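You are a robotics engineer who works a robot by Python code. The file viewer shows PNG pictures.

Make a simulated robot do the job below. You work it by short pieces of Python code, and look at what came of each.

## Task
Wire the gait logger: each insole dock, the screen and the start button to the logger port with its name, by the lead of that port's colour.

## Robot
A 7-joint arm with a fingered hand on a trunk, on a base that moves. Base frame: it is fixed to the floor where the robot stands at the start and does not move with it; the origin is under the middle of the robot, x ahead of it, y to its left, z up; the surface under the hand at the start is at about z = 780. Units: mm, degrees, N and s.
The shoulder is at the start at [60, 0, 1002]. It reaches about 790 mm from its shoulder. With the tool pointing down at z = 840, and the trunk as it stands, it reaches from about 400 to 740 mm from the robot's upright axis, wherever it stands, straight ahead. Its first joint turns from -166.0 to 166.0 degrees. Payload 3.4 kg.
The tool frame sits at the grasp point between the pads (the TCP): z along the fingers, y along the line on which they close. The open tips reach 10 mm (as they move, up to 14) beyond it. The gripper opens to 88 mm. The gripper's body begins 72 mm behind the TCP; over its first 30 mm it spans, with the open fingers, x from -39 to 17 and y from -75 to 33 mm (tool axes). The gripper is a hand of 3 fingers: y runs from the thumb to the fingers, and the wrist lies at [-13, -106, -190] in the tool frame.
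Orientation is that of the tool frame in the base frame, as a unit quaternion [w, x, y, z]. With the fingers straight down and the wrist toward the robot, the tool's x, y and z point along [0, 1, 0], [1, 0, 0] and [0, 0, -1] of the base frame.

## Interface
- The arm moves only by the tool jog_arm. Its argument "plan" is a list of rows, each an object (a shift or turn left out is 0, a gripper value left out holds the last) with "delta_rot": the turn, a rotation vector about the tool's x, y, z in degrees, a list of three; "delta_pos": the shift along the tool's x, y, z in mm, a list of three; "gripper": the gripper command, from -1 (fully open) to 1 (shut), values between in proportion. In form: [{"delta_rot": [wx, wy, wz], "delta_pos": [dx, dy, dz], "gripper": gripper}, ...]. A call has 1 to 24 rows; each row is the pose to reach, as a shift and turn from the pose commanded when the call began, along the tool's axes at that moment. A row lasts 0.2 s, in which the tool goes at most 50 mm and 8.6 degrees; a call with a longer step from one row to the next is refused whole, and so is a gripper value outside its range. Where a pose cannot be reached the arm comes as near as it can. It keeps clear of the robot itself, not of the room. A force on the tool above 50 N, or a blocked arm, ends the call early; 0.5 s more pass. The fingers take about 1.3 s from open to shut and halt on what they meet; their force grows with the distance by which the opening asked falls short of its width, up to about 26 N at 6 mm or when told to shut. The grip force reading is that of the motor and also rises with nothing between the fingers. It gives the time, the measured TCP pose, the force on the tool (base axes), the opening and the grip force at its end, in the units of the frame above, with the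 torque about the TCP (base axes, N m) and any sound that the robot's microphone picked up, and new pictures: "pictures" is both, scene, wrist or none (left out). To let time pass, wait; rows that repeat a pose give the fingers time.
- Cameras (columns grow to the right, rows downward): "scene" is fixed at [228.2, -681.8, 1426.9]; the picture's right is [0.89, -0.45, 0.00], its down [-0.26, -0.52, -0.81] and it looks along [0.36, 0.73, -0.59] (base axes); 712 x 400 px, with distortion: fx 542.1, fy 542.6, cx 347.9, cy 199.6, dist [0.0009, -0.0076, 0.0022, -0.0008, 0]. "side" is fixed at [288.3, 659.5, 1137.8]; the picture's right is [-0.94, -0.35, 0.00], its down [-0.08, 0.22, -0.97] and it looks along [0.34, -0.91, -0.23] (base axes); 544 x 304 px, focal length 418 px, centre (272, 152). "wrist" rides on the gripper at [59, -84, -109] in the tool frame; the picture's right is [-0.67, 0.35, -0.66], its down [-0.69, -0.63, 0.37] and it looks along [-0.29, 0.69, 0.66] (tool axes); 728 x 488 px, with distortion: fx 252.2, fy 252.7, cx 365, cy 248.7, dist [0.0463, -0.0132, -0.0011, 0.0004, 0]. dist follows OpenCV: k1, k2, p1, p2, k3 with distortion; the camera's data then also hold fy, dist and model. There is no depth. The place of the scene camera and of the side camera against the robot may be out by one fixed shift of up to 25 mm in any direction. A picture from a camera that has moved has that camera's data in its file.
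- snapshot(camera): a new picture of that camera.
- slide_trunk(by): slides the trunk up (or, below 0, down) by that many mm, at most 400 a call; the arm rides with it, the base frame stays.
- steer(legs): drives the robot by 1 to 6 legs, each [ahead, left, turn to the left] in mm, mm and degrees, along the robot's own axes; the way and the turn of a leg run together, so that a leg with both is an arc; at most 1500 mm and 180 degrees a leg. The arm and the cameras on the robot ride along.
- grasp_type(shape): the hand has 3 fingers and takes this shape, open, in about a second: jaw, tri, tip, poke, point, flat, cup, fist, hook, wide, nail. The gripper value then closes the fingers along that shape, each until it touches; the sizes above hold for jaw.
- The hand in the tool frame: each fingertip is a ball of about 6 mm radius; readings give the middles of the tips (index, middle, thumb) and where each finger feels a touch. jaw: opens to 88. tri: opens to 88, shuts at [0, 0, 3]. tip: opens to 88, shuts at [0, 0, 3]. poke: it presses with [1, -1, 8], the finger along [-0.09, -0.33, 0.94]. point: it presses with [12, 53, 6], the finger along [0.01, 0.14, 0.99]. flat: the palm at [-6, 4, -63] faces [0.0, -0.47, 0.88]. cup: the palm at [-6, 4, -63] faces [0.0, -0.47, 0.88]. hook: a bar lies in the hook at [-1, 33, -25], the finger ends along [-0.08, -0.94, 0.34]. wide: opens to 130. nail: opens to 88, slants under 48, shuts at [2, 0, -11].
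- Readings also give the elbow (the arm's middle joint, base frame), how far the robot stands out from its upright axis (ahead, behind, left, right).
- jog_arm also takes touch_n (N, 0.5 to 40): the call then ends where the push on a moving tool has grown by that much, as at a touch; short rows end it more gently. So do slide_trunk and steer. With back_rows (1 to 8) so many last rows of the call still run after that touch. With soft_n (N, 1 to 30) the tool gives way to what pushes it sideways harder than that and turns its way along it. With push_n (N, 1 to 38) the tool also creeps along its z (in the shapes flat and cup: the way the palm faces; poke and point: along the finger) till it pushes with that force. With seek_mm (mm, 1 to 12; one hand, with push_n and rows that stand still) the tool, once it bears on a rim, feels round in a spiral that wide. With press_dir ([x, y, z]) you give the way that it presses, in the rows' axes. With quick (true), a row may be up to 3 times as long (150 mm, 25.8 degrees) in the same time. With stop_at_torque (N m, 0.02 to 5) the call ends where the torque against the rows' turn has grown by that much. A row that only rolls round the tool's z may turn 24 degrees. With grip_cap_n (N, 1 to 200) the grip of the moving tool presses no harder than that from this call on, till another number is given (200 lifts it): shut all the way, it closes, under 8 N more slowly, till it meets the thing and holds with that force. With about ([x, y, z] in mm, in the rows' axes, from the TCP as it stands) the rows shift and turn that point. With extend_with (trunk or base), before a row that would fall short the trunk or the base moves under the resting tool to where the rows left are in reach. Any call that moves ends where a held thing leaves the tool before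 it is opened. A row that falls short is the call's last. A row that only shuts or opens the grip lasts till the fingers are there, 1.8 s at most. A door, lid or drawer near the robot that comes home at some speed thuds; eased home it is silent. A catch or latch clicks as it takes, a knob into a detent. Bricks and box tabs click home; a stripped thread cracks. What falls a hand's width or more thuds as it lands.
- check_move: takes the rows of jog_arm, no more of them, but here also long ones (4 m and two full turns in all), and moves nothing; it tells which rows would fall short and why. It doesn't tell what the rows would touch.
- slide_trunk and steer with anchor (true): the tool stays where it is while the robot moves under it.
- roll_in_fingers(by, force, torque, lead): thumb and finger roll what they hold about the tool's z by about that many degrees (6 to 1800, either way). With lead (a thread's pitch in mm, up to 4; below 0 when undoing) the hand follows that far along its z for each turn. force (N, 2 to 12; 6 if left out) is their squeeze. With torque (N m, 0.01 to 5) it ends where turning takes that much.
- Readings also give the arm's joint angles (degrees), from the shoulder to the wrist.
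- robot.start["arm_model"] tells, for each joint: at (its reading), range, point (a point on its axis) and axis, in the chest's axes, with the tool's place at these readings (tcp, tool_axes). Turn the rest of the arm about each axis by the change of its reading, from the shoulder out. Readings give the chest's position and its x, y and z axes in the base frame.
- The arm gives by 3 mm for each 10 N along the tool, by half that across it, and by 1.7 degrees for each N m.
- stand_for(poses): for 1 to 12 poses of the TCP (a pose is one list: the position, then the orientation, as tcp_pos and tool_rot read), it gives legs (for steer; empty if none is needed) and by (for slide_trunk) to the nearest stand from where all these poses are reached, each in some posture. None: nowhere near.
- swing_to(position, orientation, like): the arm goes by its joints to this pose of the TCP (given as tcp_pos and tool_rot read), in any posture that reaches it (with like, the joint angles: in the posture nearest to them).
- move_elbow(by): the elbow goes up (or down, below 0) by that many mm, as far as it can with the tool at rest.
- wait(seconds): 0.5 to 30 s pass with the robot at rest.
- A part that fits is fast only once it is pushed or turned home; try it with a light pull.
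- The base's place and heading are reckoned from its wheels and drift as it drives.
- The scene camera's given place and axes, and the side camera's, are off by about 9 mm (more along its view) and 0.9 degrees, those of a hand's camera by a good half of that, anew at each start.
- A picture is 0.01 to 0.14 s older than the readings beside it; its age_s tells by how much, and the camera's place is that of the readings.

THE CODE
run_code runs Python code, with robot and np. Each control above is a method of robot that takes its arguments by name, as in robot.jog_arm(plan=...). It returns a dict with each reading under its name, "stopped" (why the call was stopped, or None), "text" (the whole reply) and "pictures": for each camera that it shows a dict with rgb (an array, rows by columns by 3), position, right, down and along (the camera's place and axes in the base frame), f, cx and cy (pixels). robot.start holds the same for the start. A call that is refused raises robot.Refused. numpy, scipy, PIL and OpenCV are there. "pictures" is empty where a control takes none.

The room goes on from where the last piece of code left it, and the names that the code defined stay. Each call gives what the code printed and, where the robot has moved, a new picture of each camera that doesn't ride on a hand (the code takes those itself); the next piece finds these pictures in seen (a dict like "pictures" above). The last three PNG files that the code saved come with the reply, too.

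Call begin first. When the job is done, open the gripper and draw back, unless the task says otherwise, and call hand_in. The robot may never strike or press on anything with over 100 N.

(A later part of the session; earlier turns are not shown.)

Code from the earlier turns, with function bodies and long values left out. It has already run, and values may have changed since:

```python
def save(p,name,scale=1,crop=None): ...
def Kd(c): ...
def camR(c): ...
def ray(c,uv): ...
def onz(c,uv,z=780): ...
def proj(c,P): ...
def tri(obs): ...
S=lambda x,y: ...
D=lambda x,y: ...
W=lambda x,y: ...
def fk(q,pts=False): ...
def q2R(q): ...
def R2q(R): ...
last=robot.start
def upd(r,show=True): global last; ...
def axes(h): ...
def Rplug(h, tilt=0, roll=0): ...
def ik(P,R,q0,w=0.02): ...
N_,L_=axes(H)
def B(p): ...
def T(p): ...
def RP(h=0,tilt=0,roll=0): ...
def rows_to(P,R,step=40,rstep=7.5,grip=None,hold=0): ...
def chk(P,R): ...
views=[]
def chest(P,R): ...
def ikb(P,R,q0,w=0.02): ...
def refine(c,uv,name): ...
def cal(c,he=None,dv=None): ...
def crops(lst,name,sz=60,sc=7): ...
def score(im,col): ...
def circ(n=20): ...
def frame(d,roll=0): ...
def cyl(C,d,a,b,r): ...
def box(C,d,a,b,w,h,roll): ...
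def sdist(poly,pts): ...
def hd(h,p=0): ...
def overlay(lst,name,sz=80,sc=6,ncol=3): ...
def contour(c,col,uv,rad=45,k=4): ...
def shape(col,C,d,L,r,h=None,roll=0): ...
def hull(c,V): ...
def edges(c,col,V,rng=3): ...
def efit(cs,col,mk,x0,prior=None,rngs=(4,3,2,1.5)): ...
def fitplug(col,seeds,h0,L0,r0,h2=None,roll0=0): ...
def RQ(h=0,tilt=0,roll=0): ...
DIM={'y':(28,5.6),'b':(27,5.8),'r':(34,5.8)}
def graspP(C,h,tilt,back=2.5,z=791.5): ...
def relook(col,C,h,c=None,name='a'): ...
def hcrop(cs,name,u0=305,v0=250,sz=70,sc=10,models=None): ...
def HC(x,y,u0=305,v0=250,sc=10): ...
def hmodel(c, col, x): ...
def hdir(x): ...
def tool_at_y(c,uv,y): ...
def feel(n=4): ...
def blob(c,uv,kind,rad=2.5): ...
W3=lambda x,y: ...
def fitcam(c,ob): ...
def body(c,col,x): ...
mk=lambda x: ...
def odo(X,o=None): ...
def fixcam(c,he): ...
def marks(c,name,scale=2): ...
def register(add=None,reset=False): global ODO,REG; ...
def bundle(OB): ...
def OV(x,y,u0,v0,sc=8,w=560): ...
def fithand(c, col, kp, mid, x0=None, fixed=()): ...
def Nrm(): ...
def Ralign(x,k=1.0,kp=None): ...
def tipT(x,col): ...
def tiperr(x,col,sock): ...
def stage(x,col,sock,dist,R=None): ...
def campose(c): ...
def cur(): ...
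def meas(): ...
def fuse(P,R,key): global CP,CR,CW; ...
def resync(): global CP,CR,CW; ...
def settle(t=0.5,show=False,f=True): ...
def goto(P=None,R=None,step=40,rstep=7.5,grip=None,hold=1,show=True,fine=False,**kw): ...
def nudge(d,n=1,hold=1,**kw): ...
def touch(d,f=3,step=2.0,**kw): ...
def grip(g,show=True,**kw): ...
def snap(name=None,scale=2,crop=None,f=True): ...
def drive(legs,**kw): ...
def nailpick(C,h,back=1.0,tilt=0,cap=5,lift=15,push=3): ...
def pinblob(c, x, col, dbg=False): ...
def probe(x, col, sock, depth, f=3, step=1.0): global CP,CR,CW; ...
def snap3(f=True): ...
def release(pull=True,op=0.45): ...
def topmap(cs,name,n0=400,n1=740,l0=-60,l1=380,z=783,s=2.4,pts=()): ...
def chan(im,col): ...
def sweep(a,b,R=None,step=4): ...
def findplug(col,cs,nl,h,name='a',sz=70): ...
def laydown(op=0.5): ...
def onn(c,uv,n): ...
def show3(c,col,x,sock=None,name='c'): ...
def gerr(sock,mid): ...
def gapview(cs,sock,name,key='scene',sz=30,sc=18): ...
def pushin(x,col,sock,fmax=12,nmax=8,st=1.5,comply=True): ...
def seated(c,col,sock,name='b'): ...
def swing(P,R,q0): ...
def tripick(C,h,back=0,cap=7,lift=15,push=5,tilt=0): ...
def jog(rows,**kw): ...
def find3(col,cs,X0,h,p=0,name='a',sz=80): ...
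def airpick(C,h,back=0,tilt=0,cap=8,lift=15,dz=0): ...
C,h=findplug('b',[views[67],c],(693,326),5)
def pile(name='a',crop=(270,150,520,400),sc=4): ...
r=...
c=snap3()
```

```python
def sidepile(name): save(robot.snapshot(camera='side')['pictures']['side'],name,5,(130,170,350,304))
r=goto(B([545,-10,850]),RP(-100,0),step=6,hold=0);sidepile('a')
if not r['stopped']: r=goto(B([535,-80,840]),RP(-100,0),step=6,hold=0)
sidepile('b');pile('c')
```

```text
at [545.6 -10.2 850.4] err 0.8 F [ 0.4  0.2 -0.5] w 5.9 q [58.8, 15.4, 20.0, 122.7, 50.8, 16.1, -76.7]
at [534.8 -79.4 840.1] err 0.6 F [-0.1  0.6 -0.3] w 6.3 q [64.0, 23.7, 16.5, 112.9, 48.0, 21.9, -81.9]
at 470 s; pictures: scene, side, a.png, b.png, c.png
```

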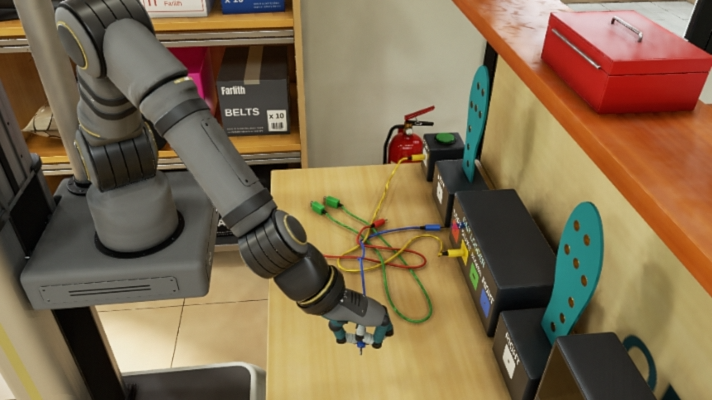

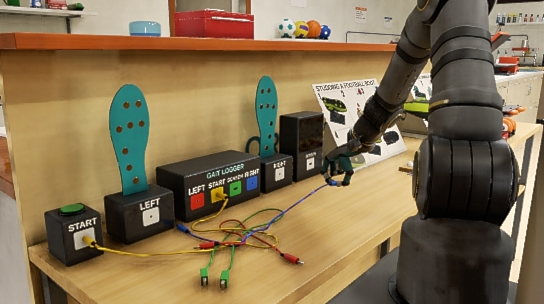

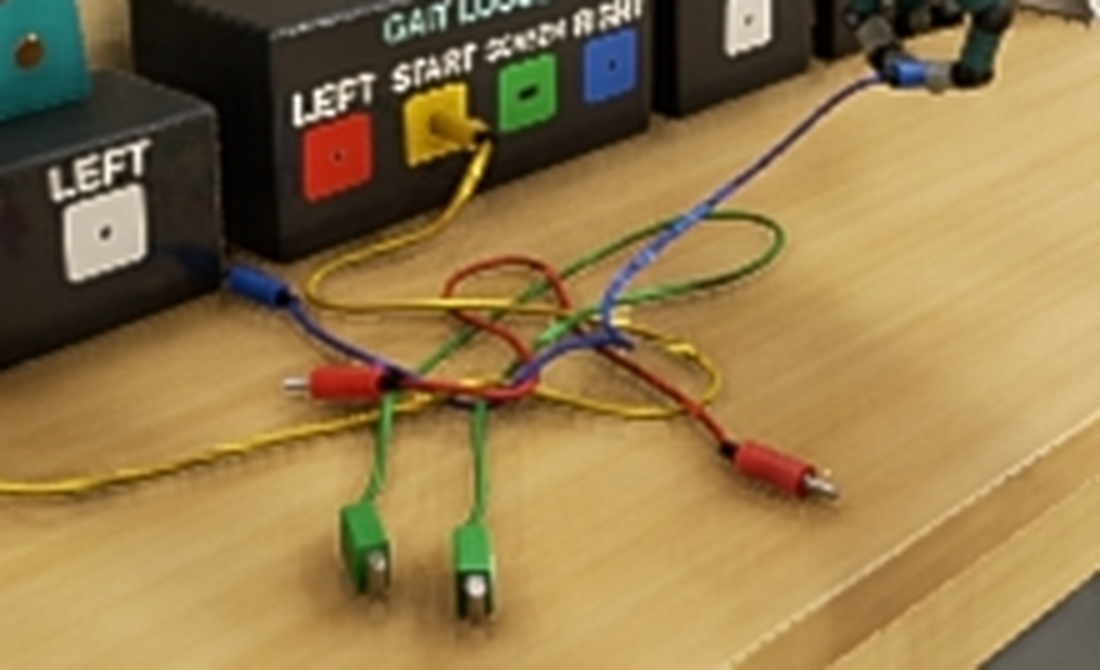

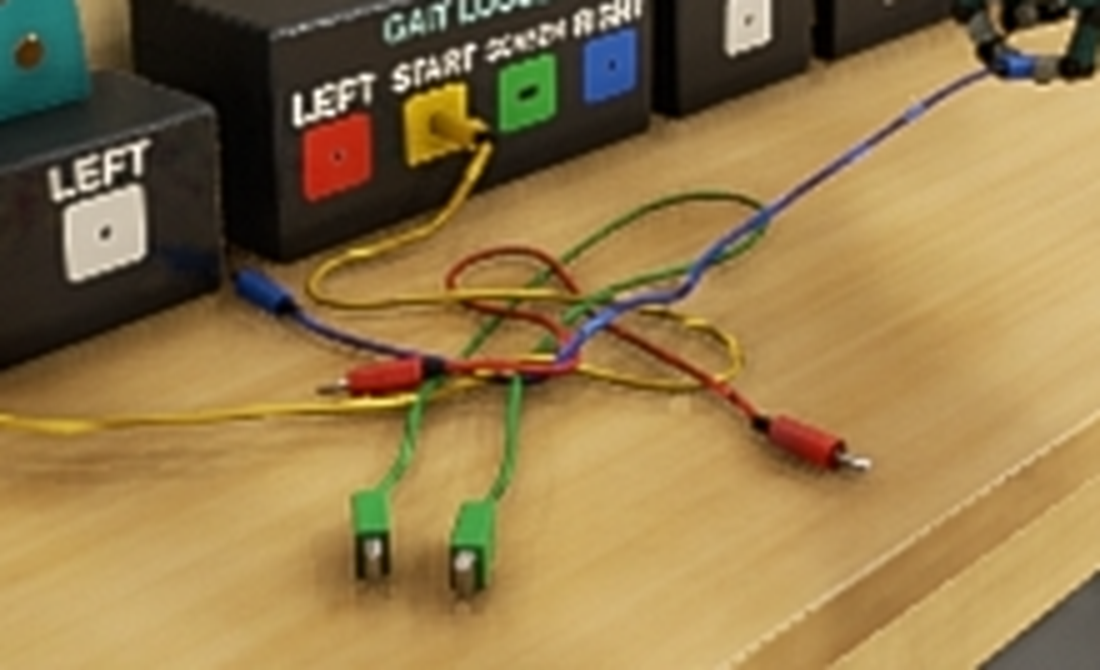

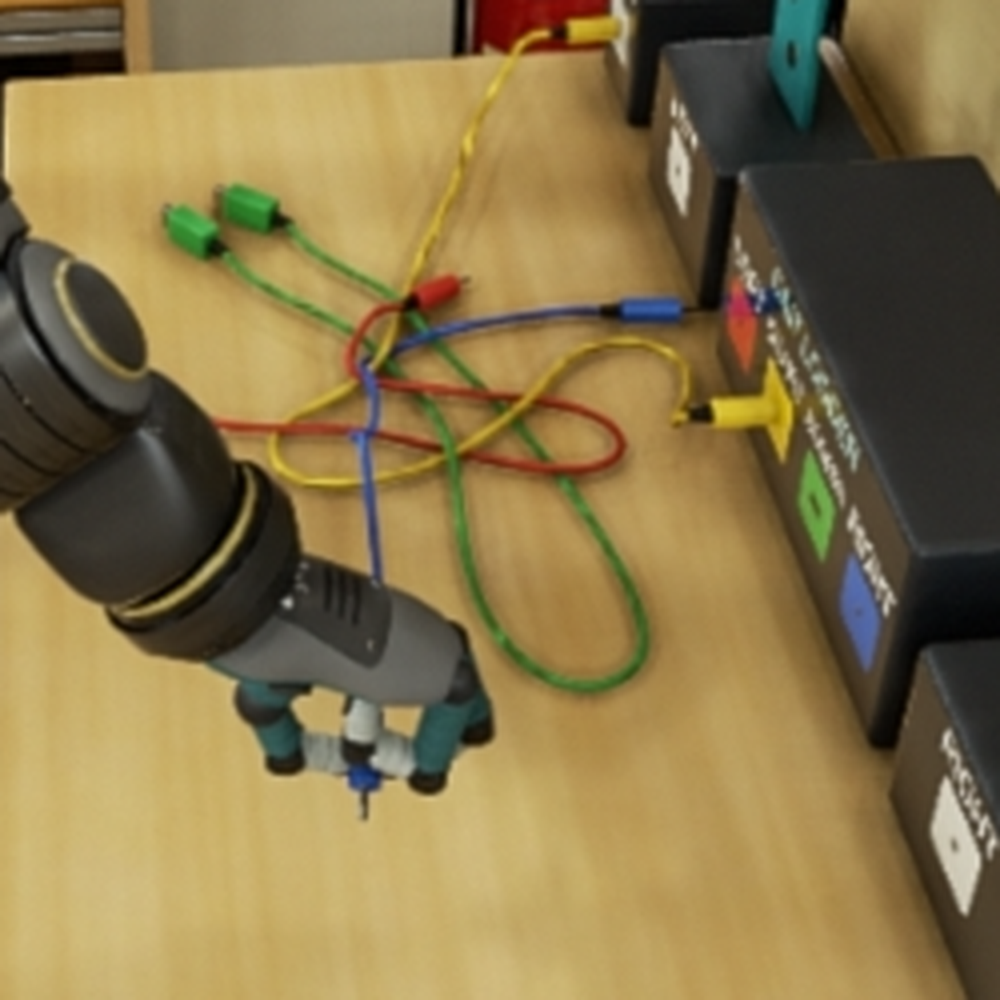

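```python
r=goto(B([520,-140,825]),RP(-100,0),step=5,hold=0,touch_n=2);sidepile('a')
if not r['stopped']: r=goto(B([510,-200,815]),RP(-100,0),step=5,hold=0,touch_n=2)
sidepile('b');pile('c')
```

```text
at [ 520.3 -140.2  824.9] err 0.3 F [-0.   0.1  0.3] w 6.3 q [67.0, 32.8, 12.4, 101.9, 47.4, 27.9, -86.8]
at [ 509.6 -199.8  814.6] err 0.6 F [-0.2  0.5  0. ] w 6.3 q [68.5, 42.0, 8.9, 87.9, 43.7, 34.6, -85.9]
at 477 s; pictures: scene, side, a.png, b.png, c.png
```

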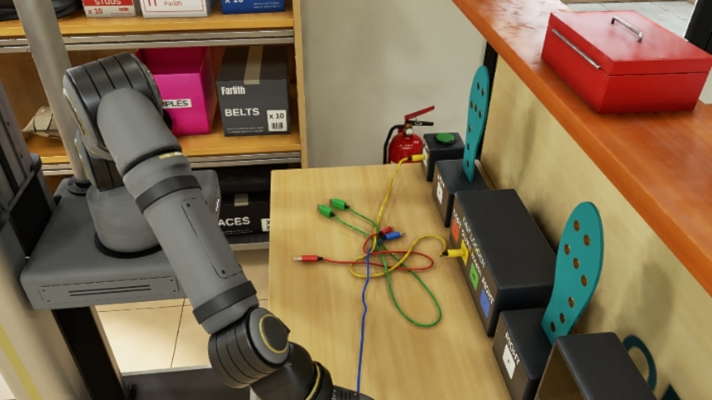

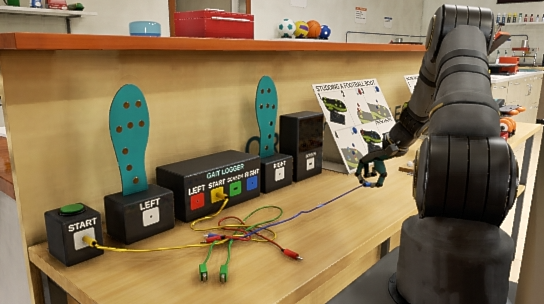

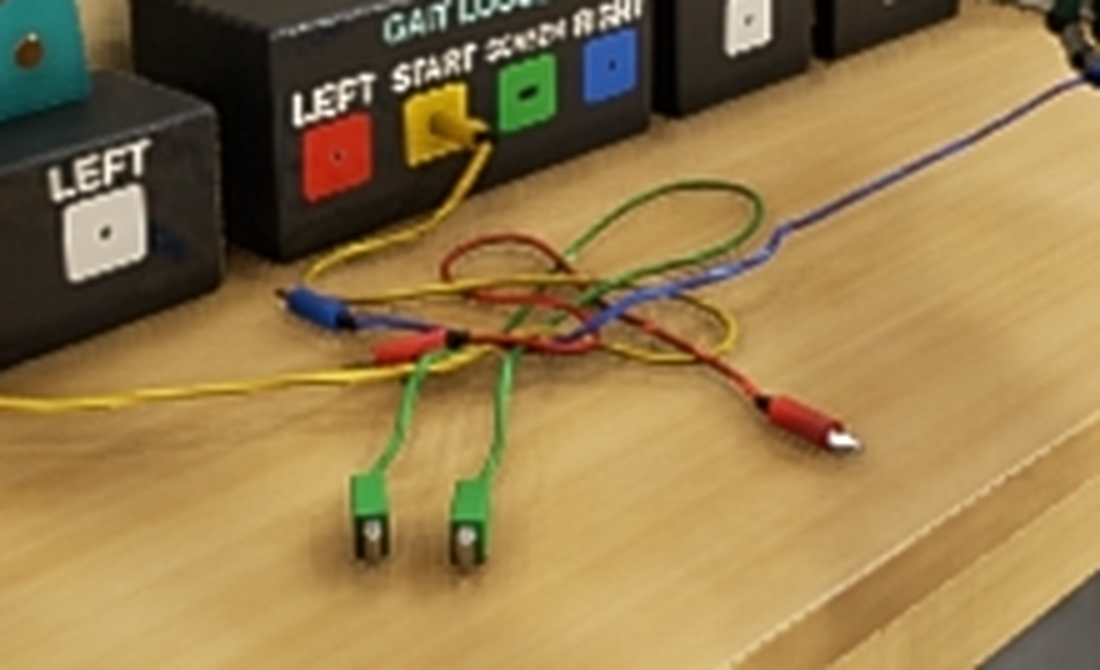

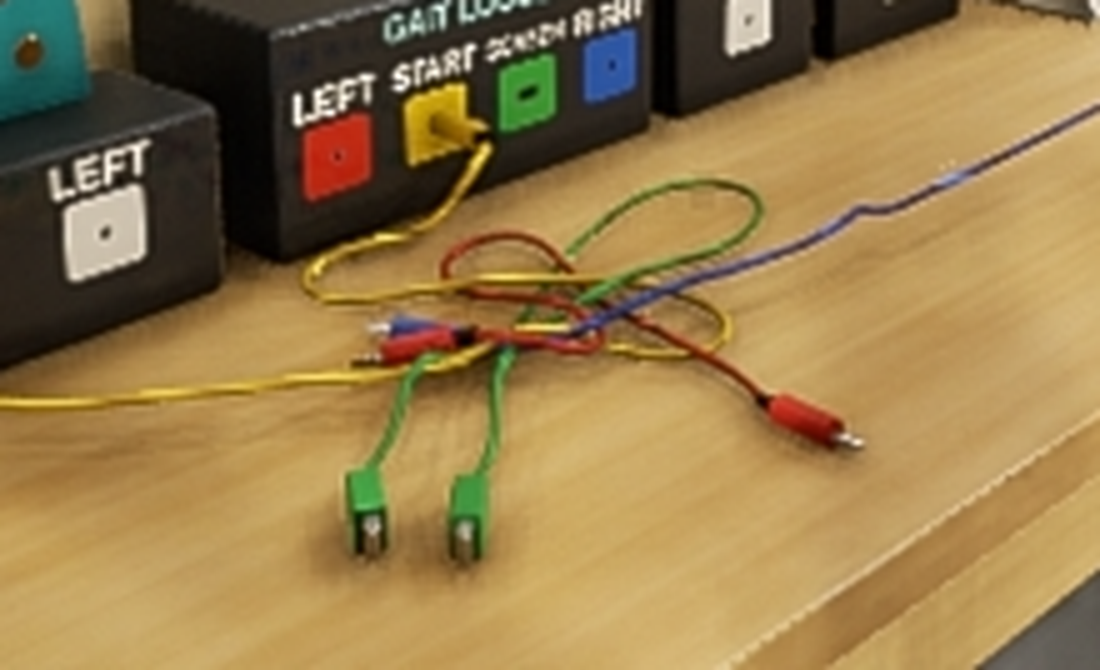

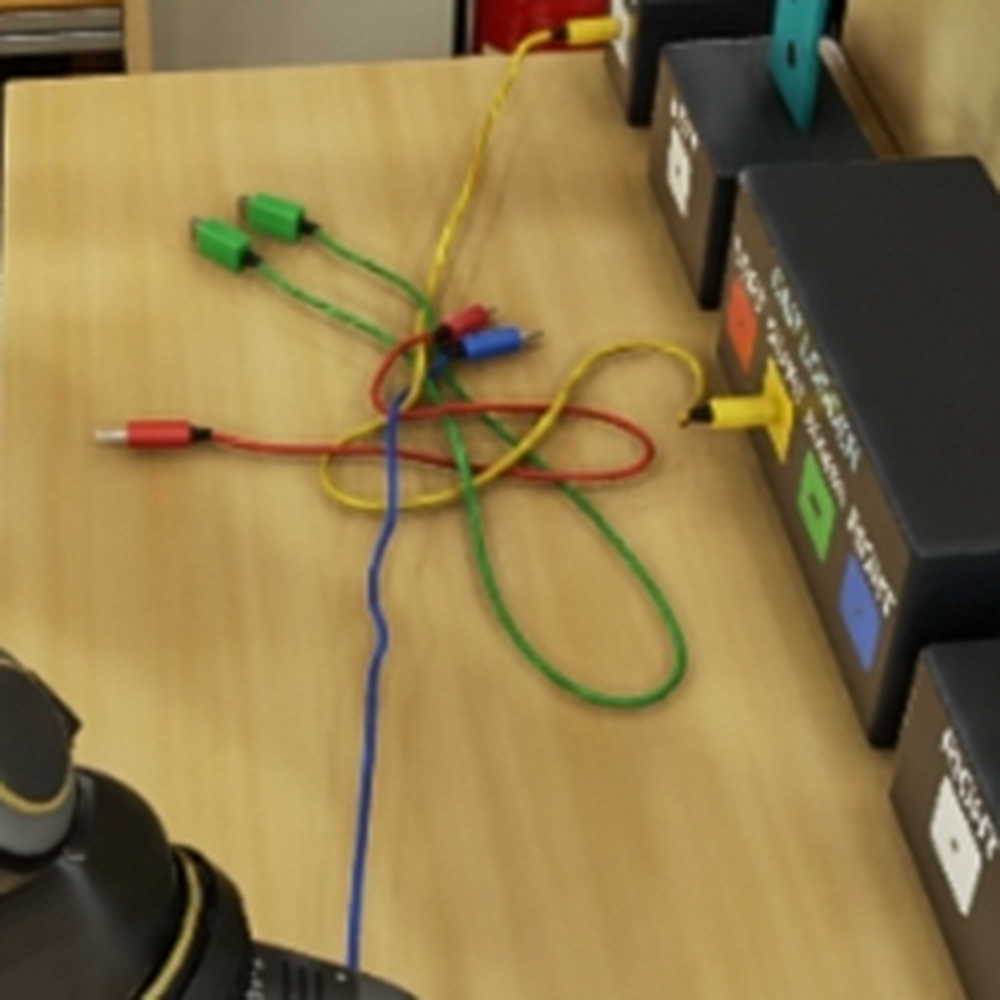

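```python
r=goto(B([500,-240,810]),RP(-100,0),step=3,hold=0,touch_n=2);sidepile('a')
if not r['stopped']: r=goto(B([490,-285,805]),RP(-100,0),step=3,hold=0,touch_n=2)
sidepile('b');pile('c')
```

```text
at [ 499.5 -240.4  809.9] err 0.7 F [0.  0.7 0.1] w 6.4 q [69.6, 48.5, 6.7, 77.0, 41.3, 39.7, -84.8]
at [ 489.9 -285.6  804.8] err 0.6 F [ 0.3  1.3 -0.1] w 6.3 q [70.4, 58.1, 4.3, 60.6, 38.8, 47.1, -81.9]
at 486 s; pictures: scene, side, a.png, b.png, c.png
```

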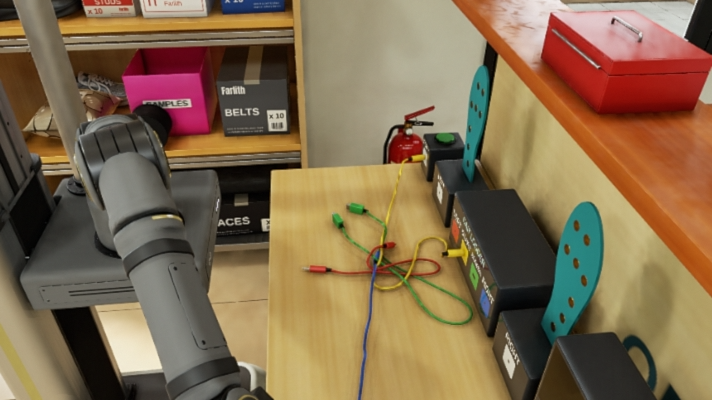

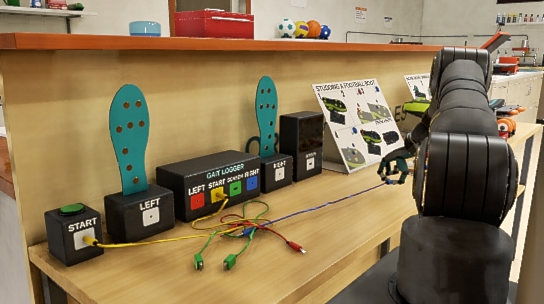

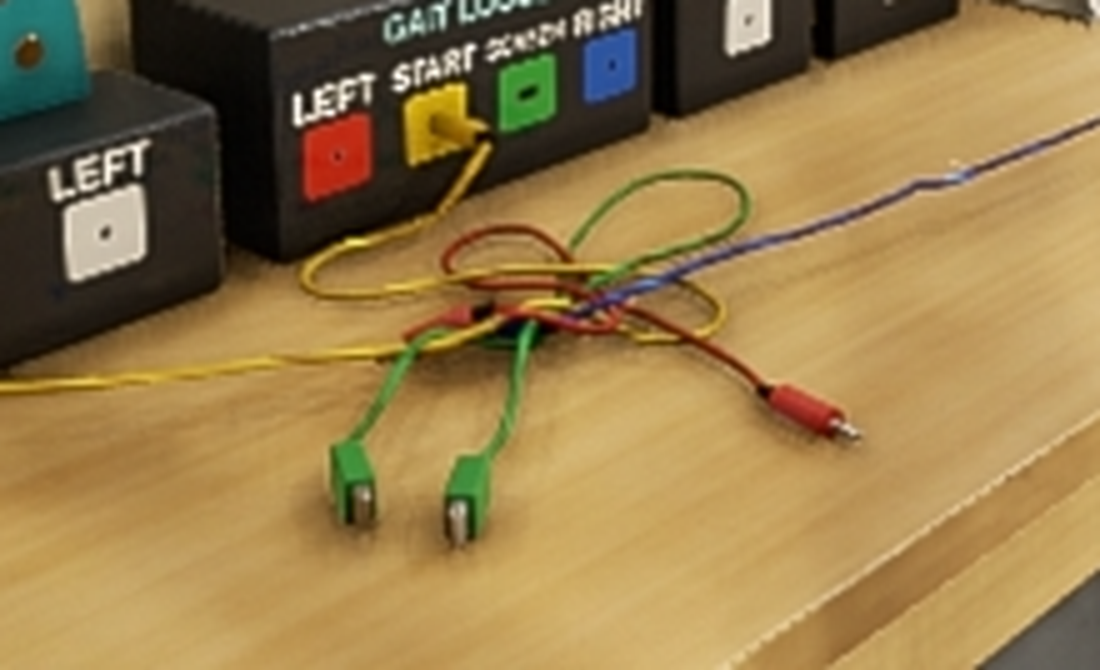

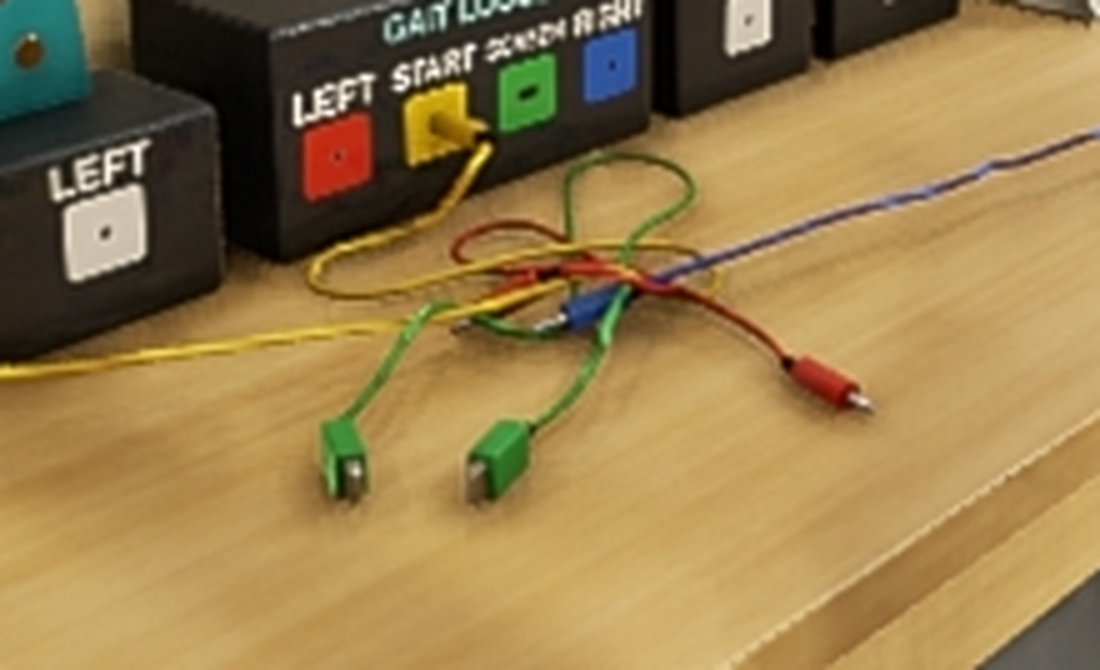

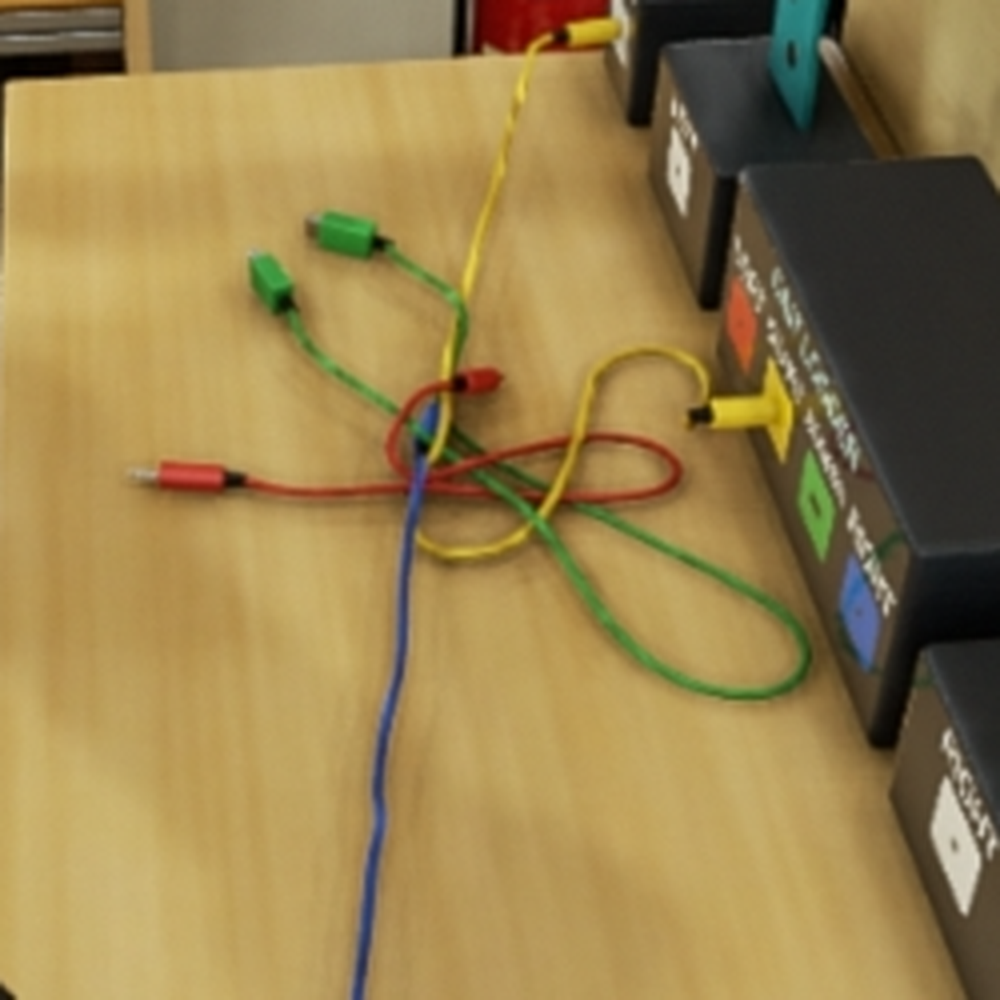

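```python
r=goto(B([540,-170,800]),RP(-75,0),step=10,rstep=4,hold=0)
if not r['stopped']: r=goto(B([590,-90,790]),RP(-20,0),step=10,rstep=5)
if not r['stopped']:
    laydown()
goto(B([590,0,900]),RP(-70,0));goto(B([630,110,890]),RP(-70,0));c=snap3();save(c,'a',2)
goto(B([620,150,880]),RQ(60,0));c2=snap3();save(c2,'b',2);topmap([cal(c),cal(c2)],'c',470,740,30,330,s=2.9,z=788)
```

```text
at [ 540.1 -169.9  799.8] err 0.2 F [ 0.1 -0.2  0.2] w 6.3 q [66.7, 50.5, 12.2, 76.3, 35.6, 48.8, -97.2]
at [590.  -90.3 789.5] err 0.6 F [ 0.   0.  -0.1] w 6.4 q [53.4, 69.8, 16.5, 43.3, 17.7, 84.5, -119.2]
touch [590.2 -89.2 776.8] F [0.2 1.1 0.7] stop stopped in row 17: the force on the tool changed by as much 
grip 21.8 0.1 None
at [590.3  -0.5 900. ] err 0.6 F [-0.1 -0.3  0.1] w 21.8 q [55.3, 22.9, 18.1, 101.6, 37.6, 42.9, -84.5]
at [629.6 110.4 889.8] err 0.7 F [ 0.1 -0.2  0.2] w 21.8 q [42.4, 19.2, 21.9, 109.2, 36.8, 30.0, -71.7]
view 71 [629.5 110.8 890. ]
at [620.4 149.8 879.9] err 0.5 F [ 0.1 -0.2 -0. ] w 21.8 q [-33.7, 15.0, -40.0, 119.9, -23.8, 17.0, 48.7]
view 72 [620.2 149.6 879.8]
at 508 s; pictures: scene, side, a.png, b.png, c.png
```

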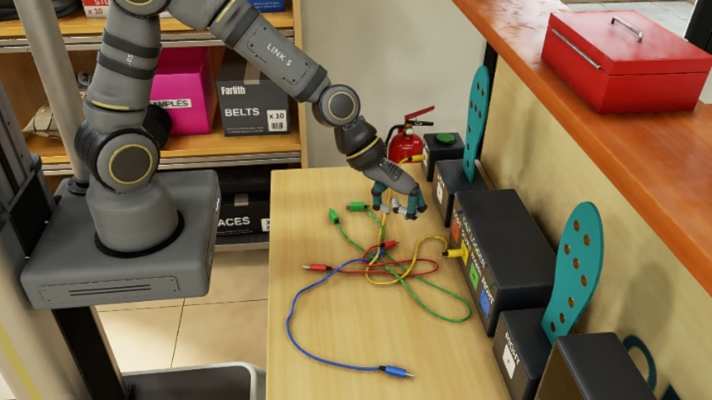

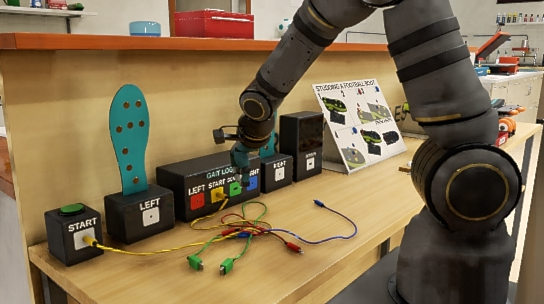

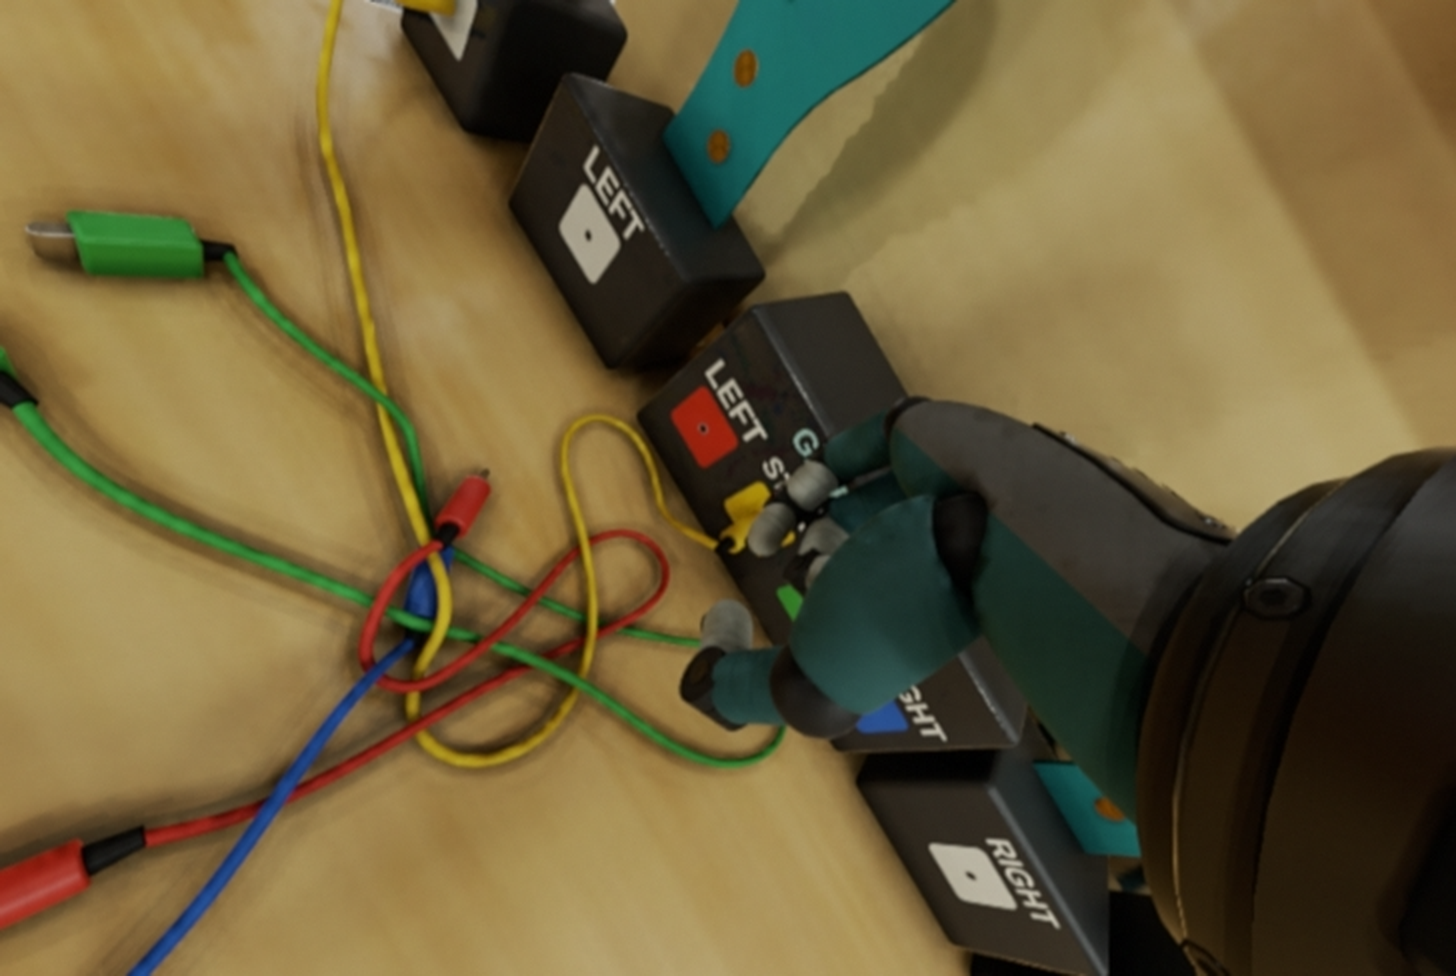

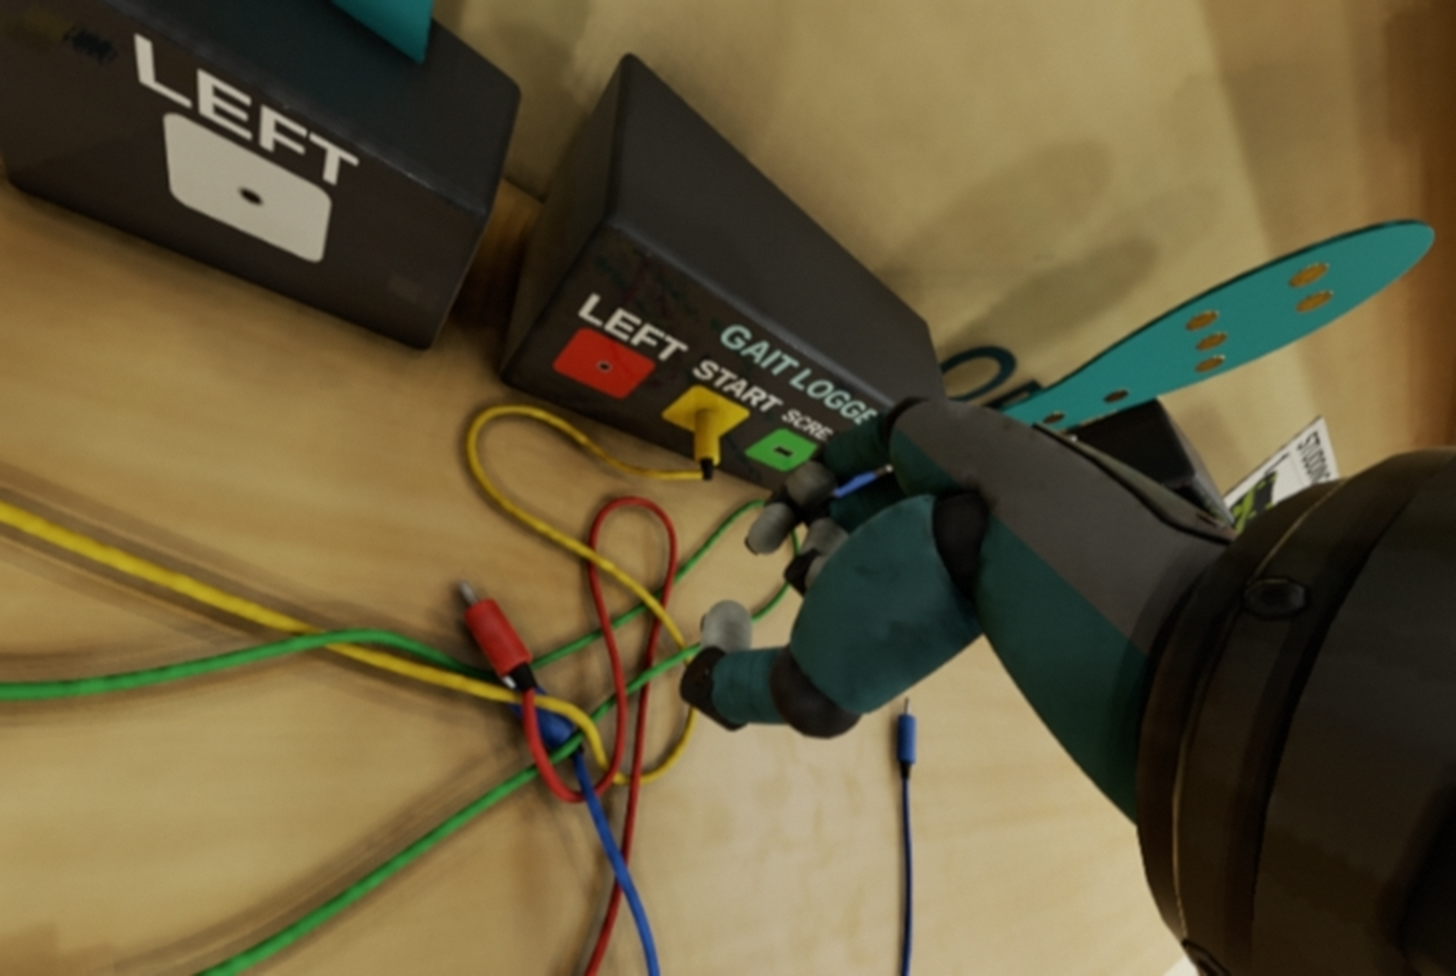

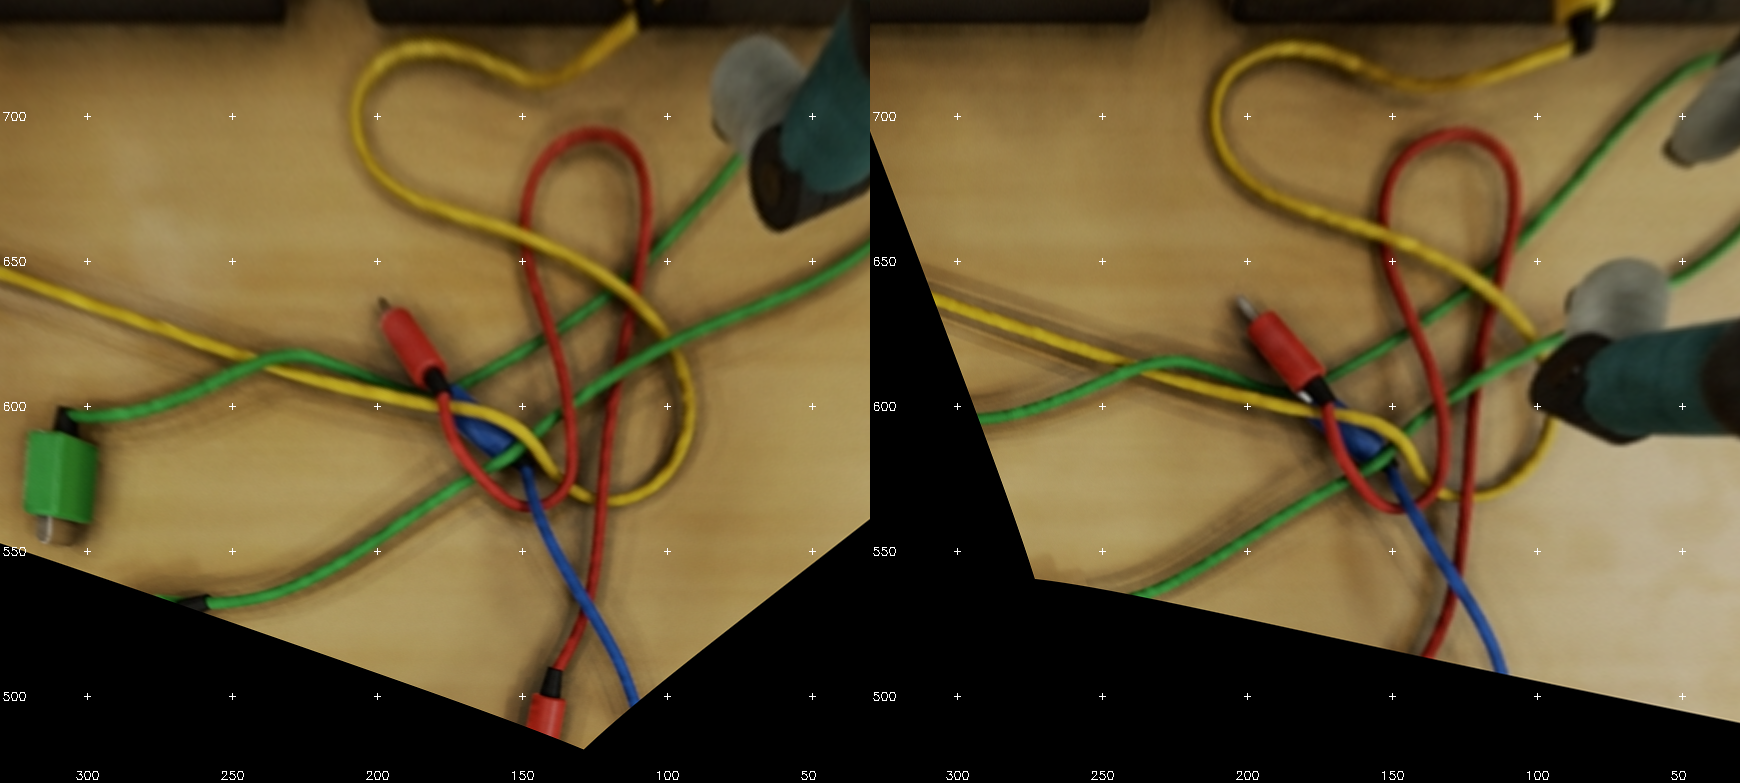

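```python
goto(B([620,260,880]),RQ(100,0));c=snap3();save(c,'a',2)
goto(B([620,330,860]),RQ(60,0));c2=snap3();save(c2,'b',2);topmap([cal(c),cal(c2)],'c',470,700,150,420,s=3.2,z=788)
```

```text
at [620.4 260.3 880.3] err 0.6 F [-0.2 -0.3 -0. ] w 21.8 q [5.5, 11.0, 9.1, 121.1, 12.0, 11.4, -18.1]
view 73 [620.7 260.2 880.3]
at [620.  329.7 859.9] err 0.3 F [ 0.1 -0.1 -0.1] w 21.8 q [-64.6, 27.5, -45.2, 112.1, -24.2, 28.2, 76.3]
view 74 [619.9 329.9 859.8]
at 514 s; pictures: scene, side, a.png, b.png, c.png
```

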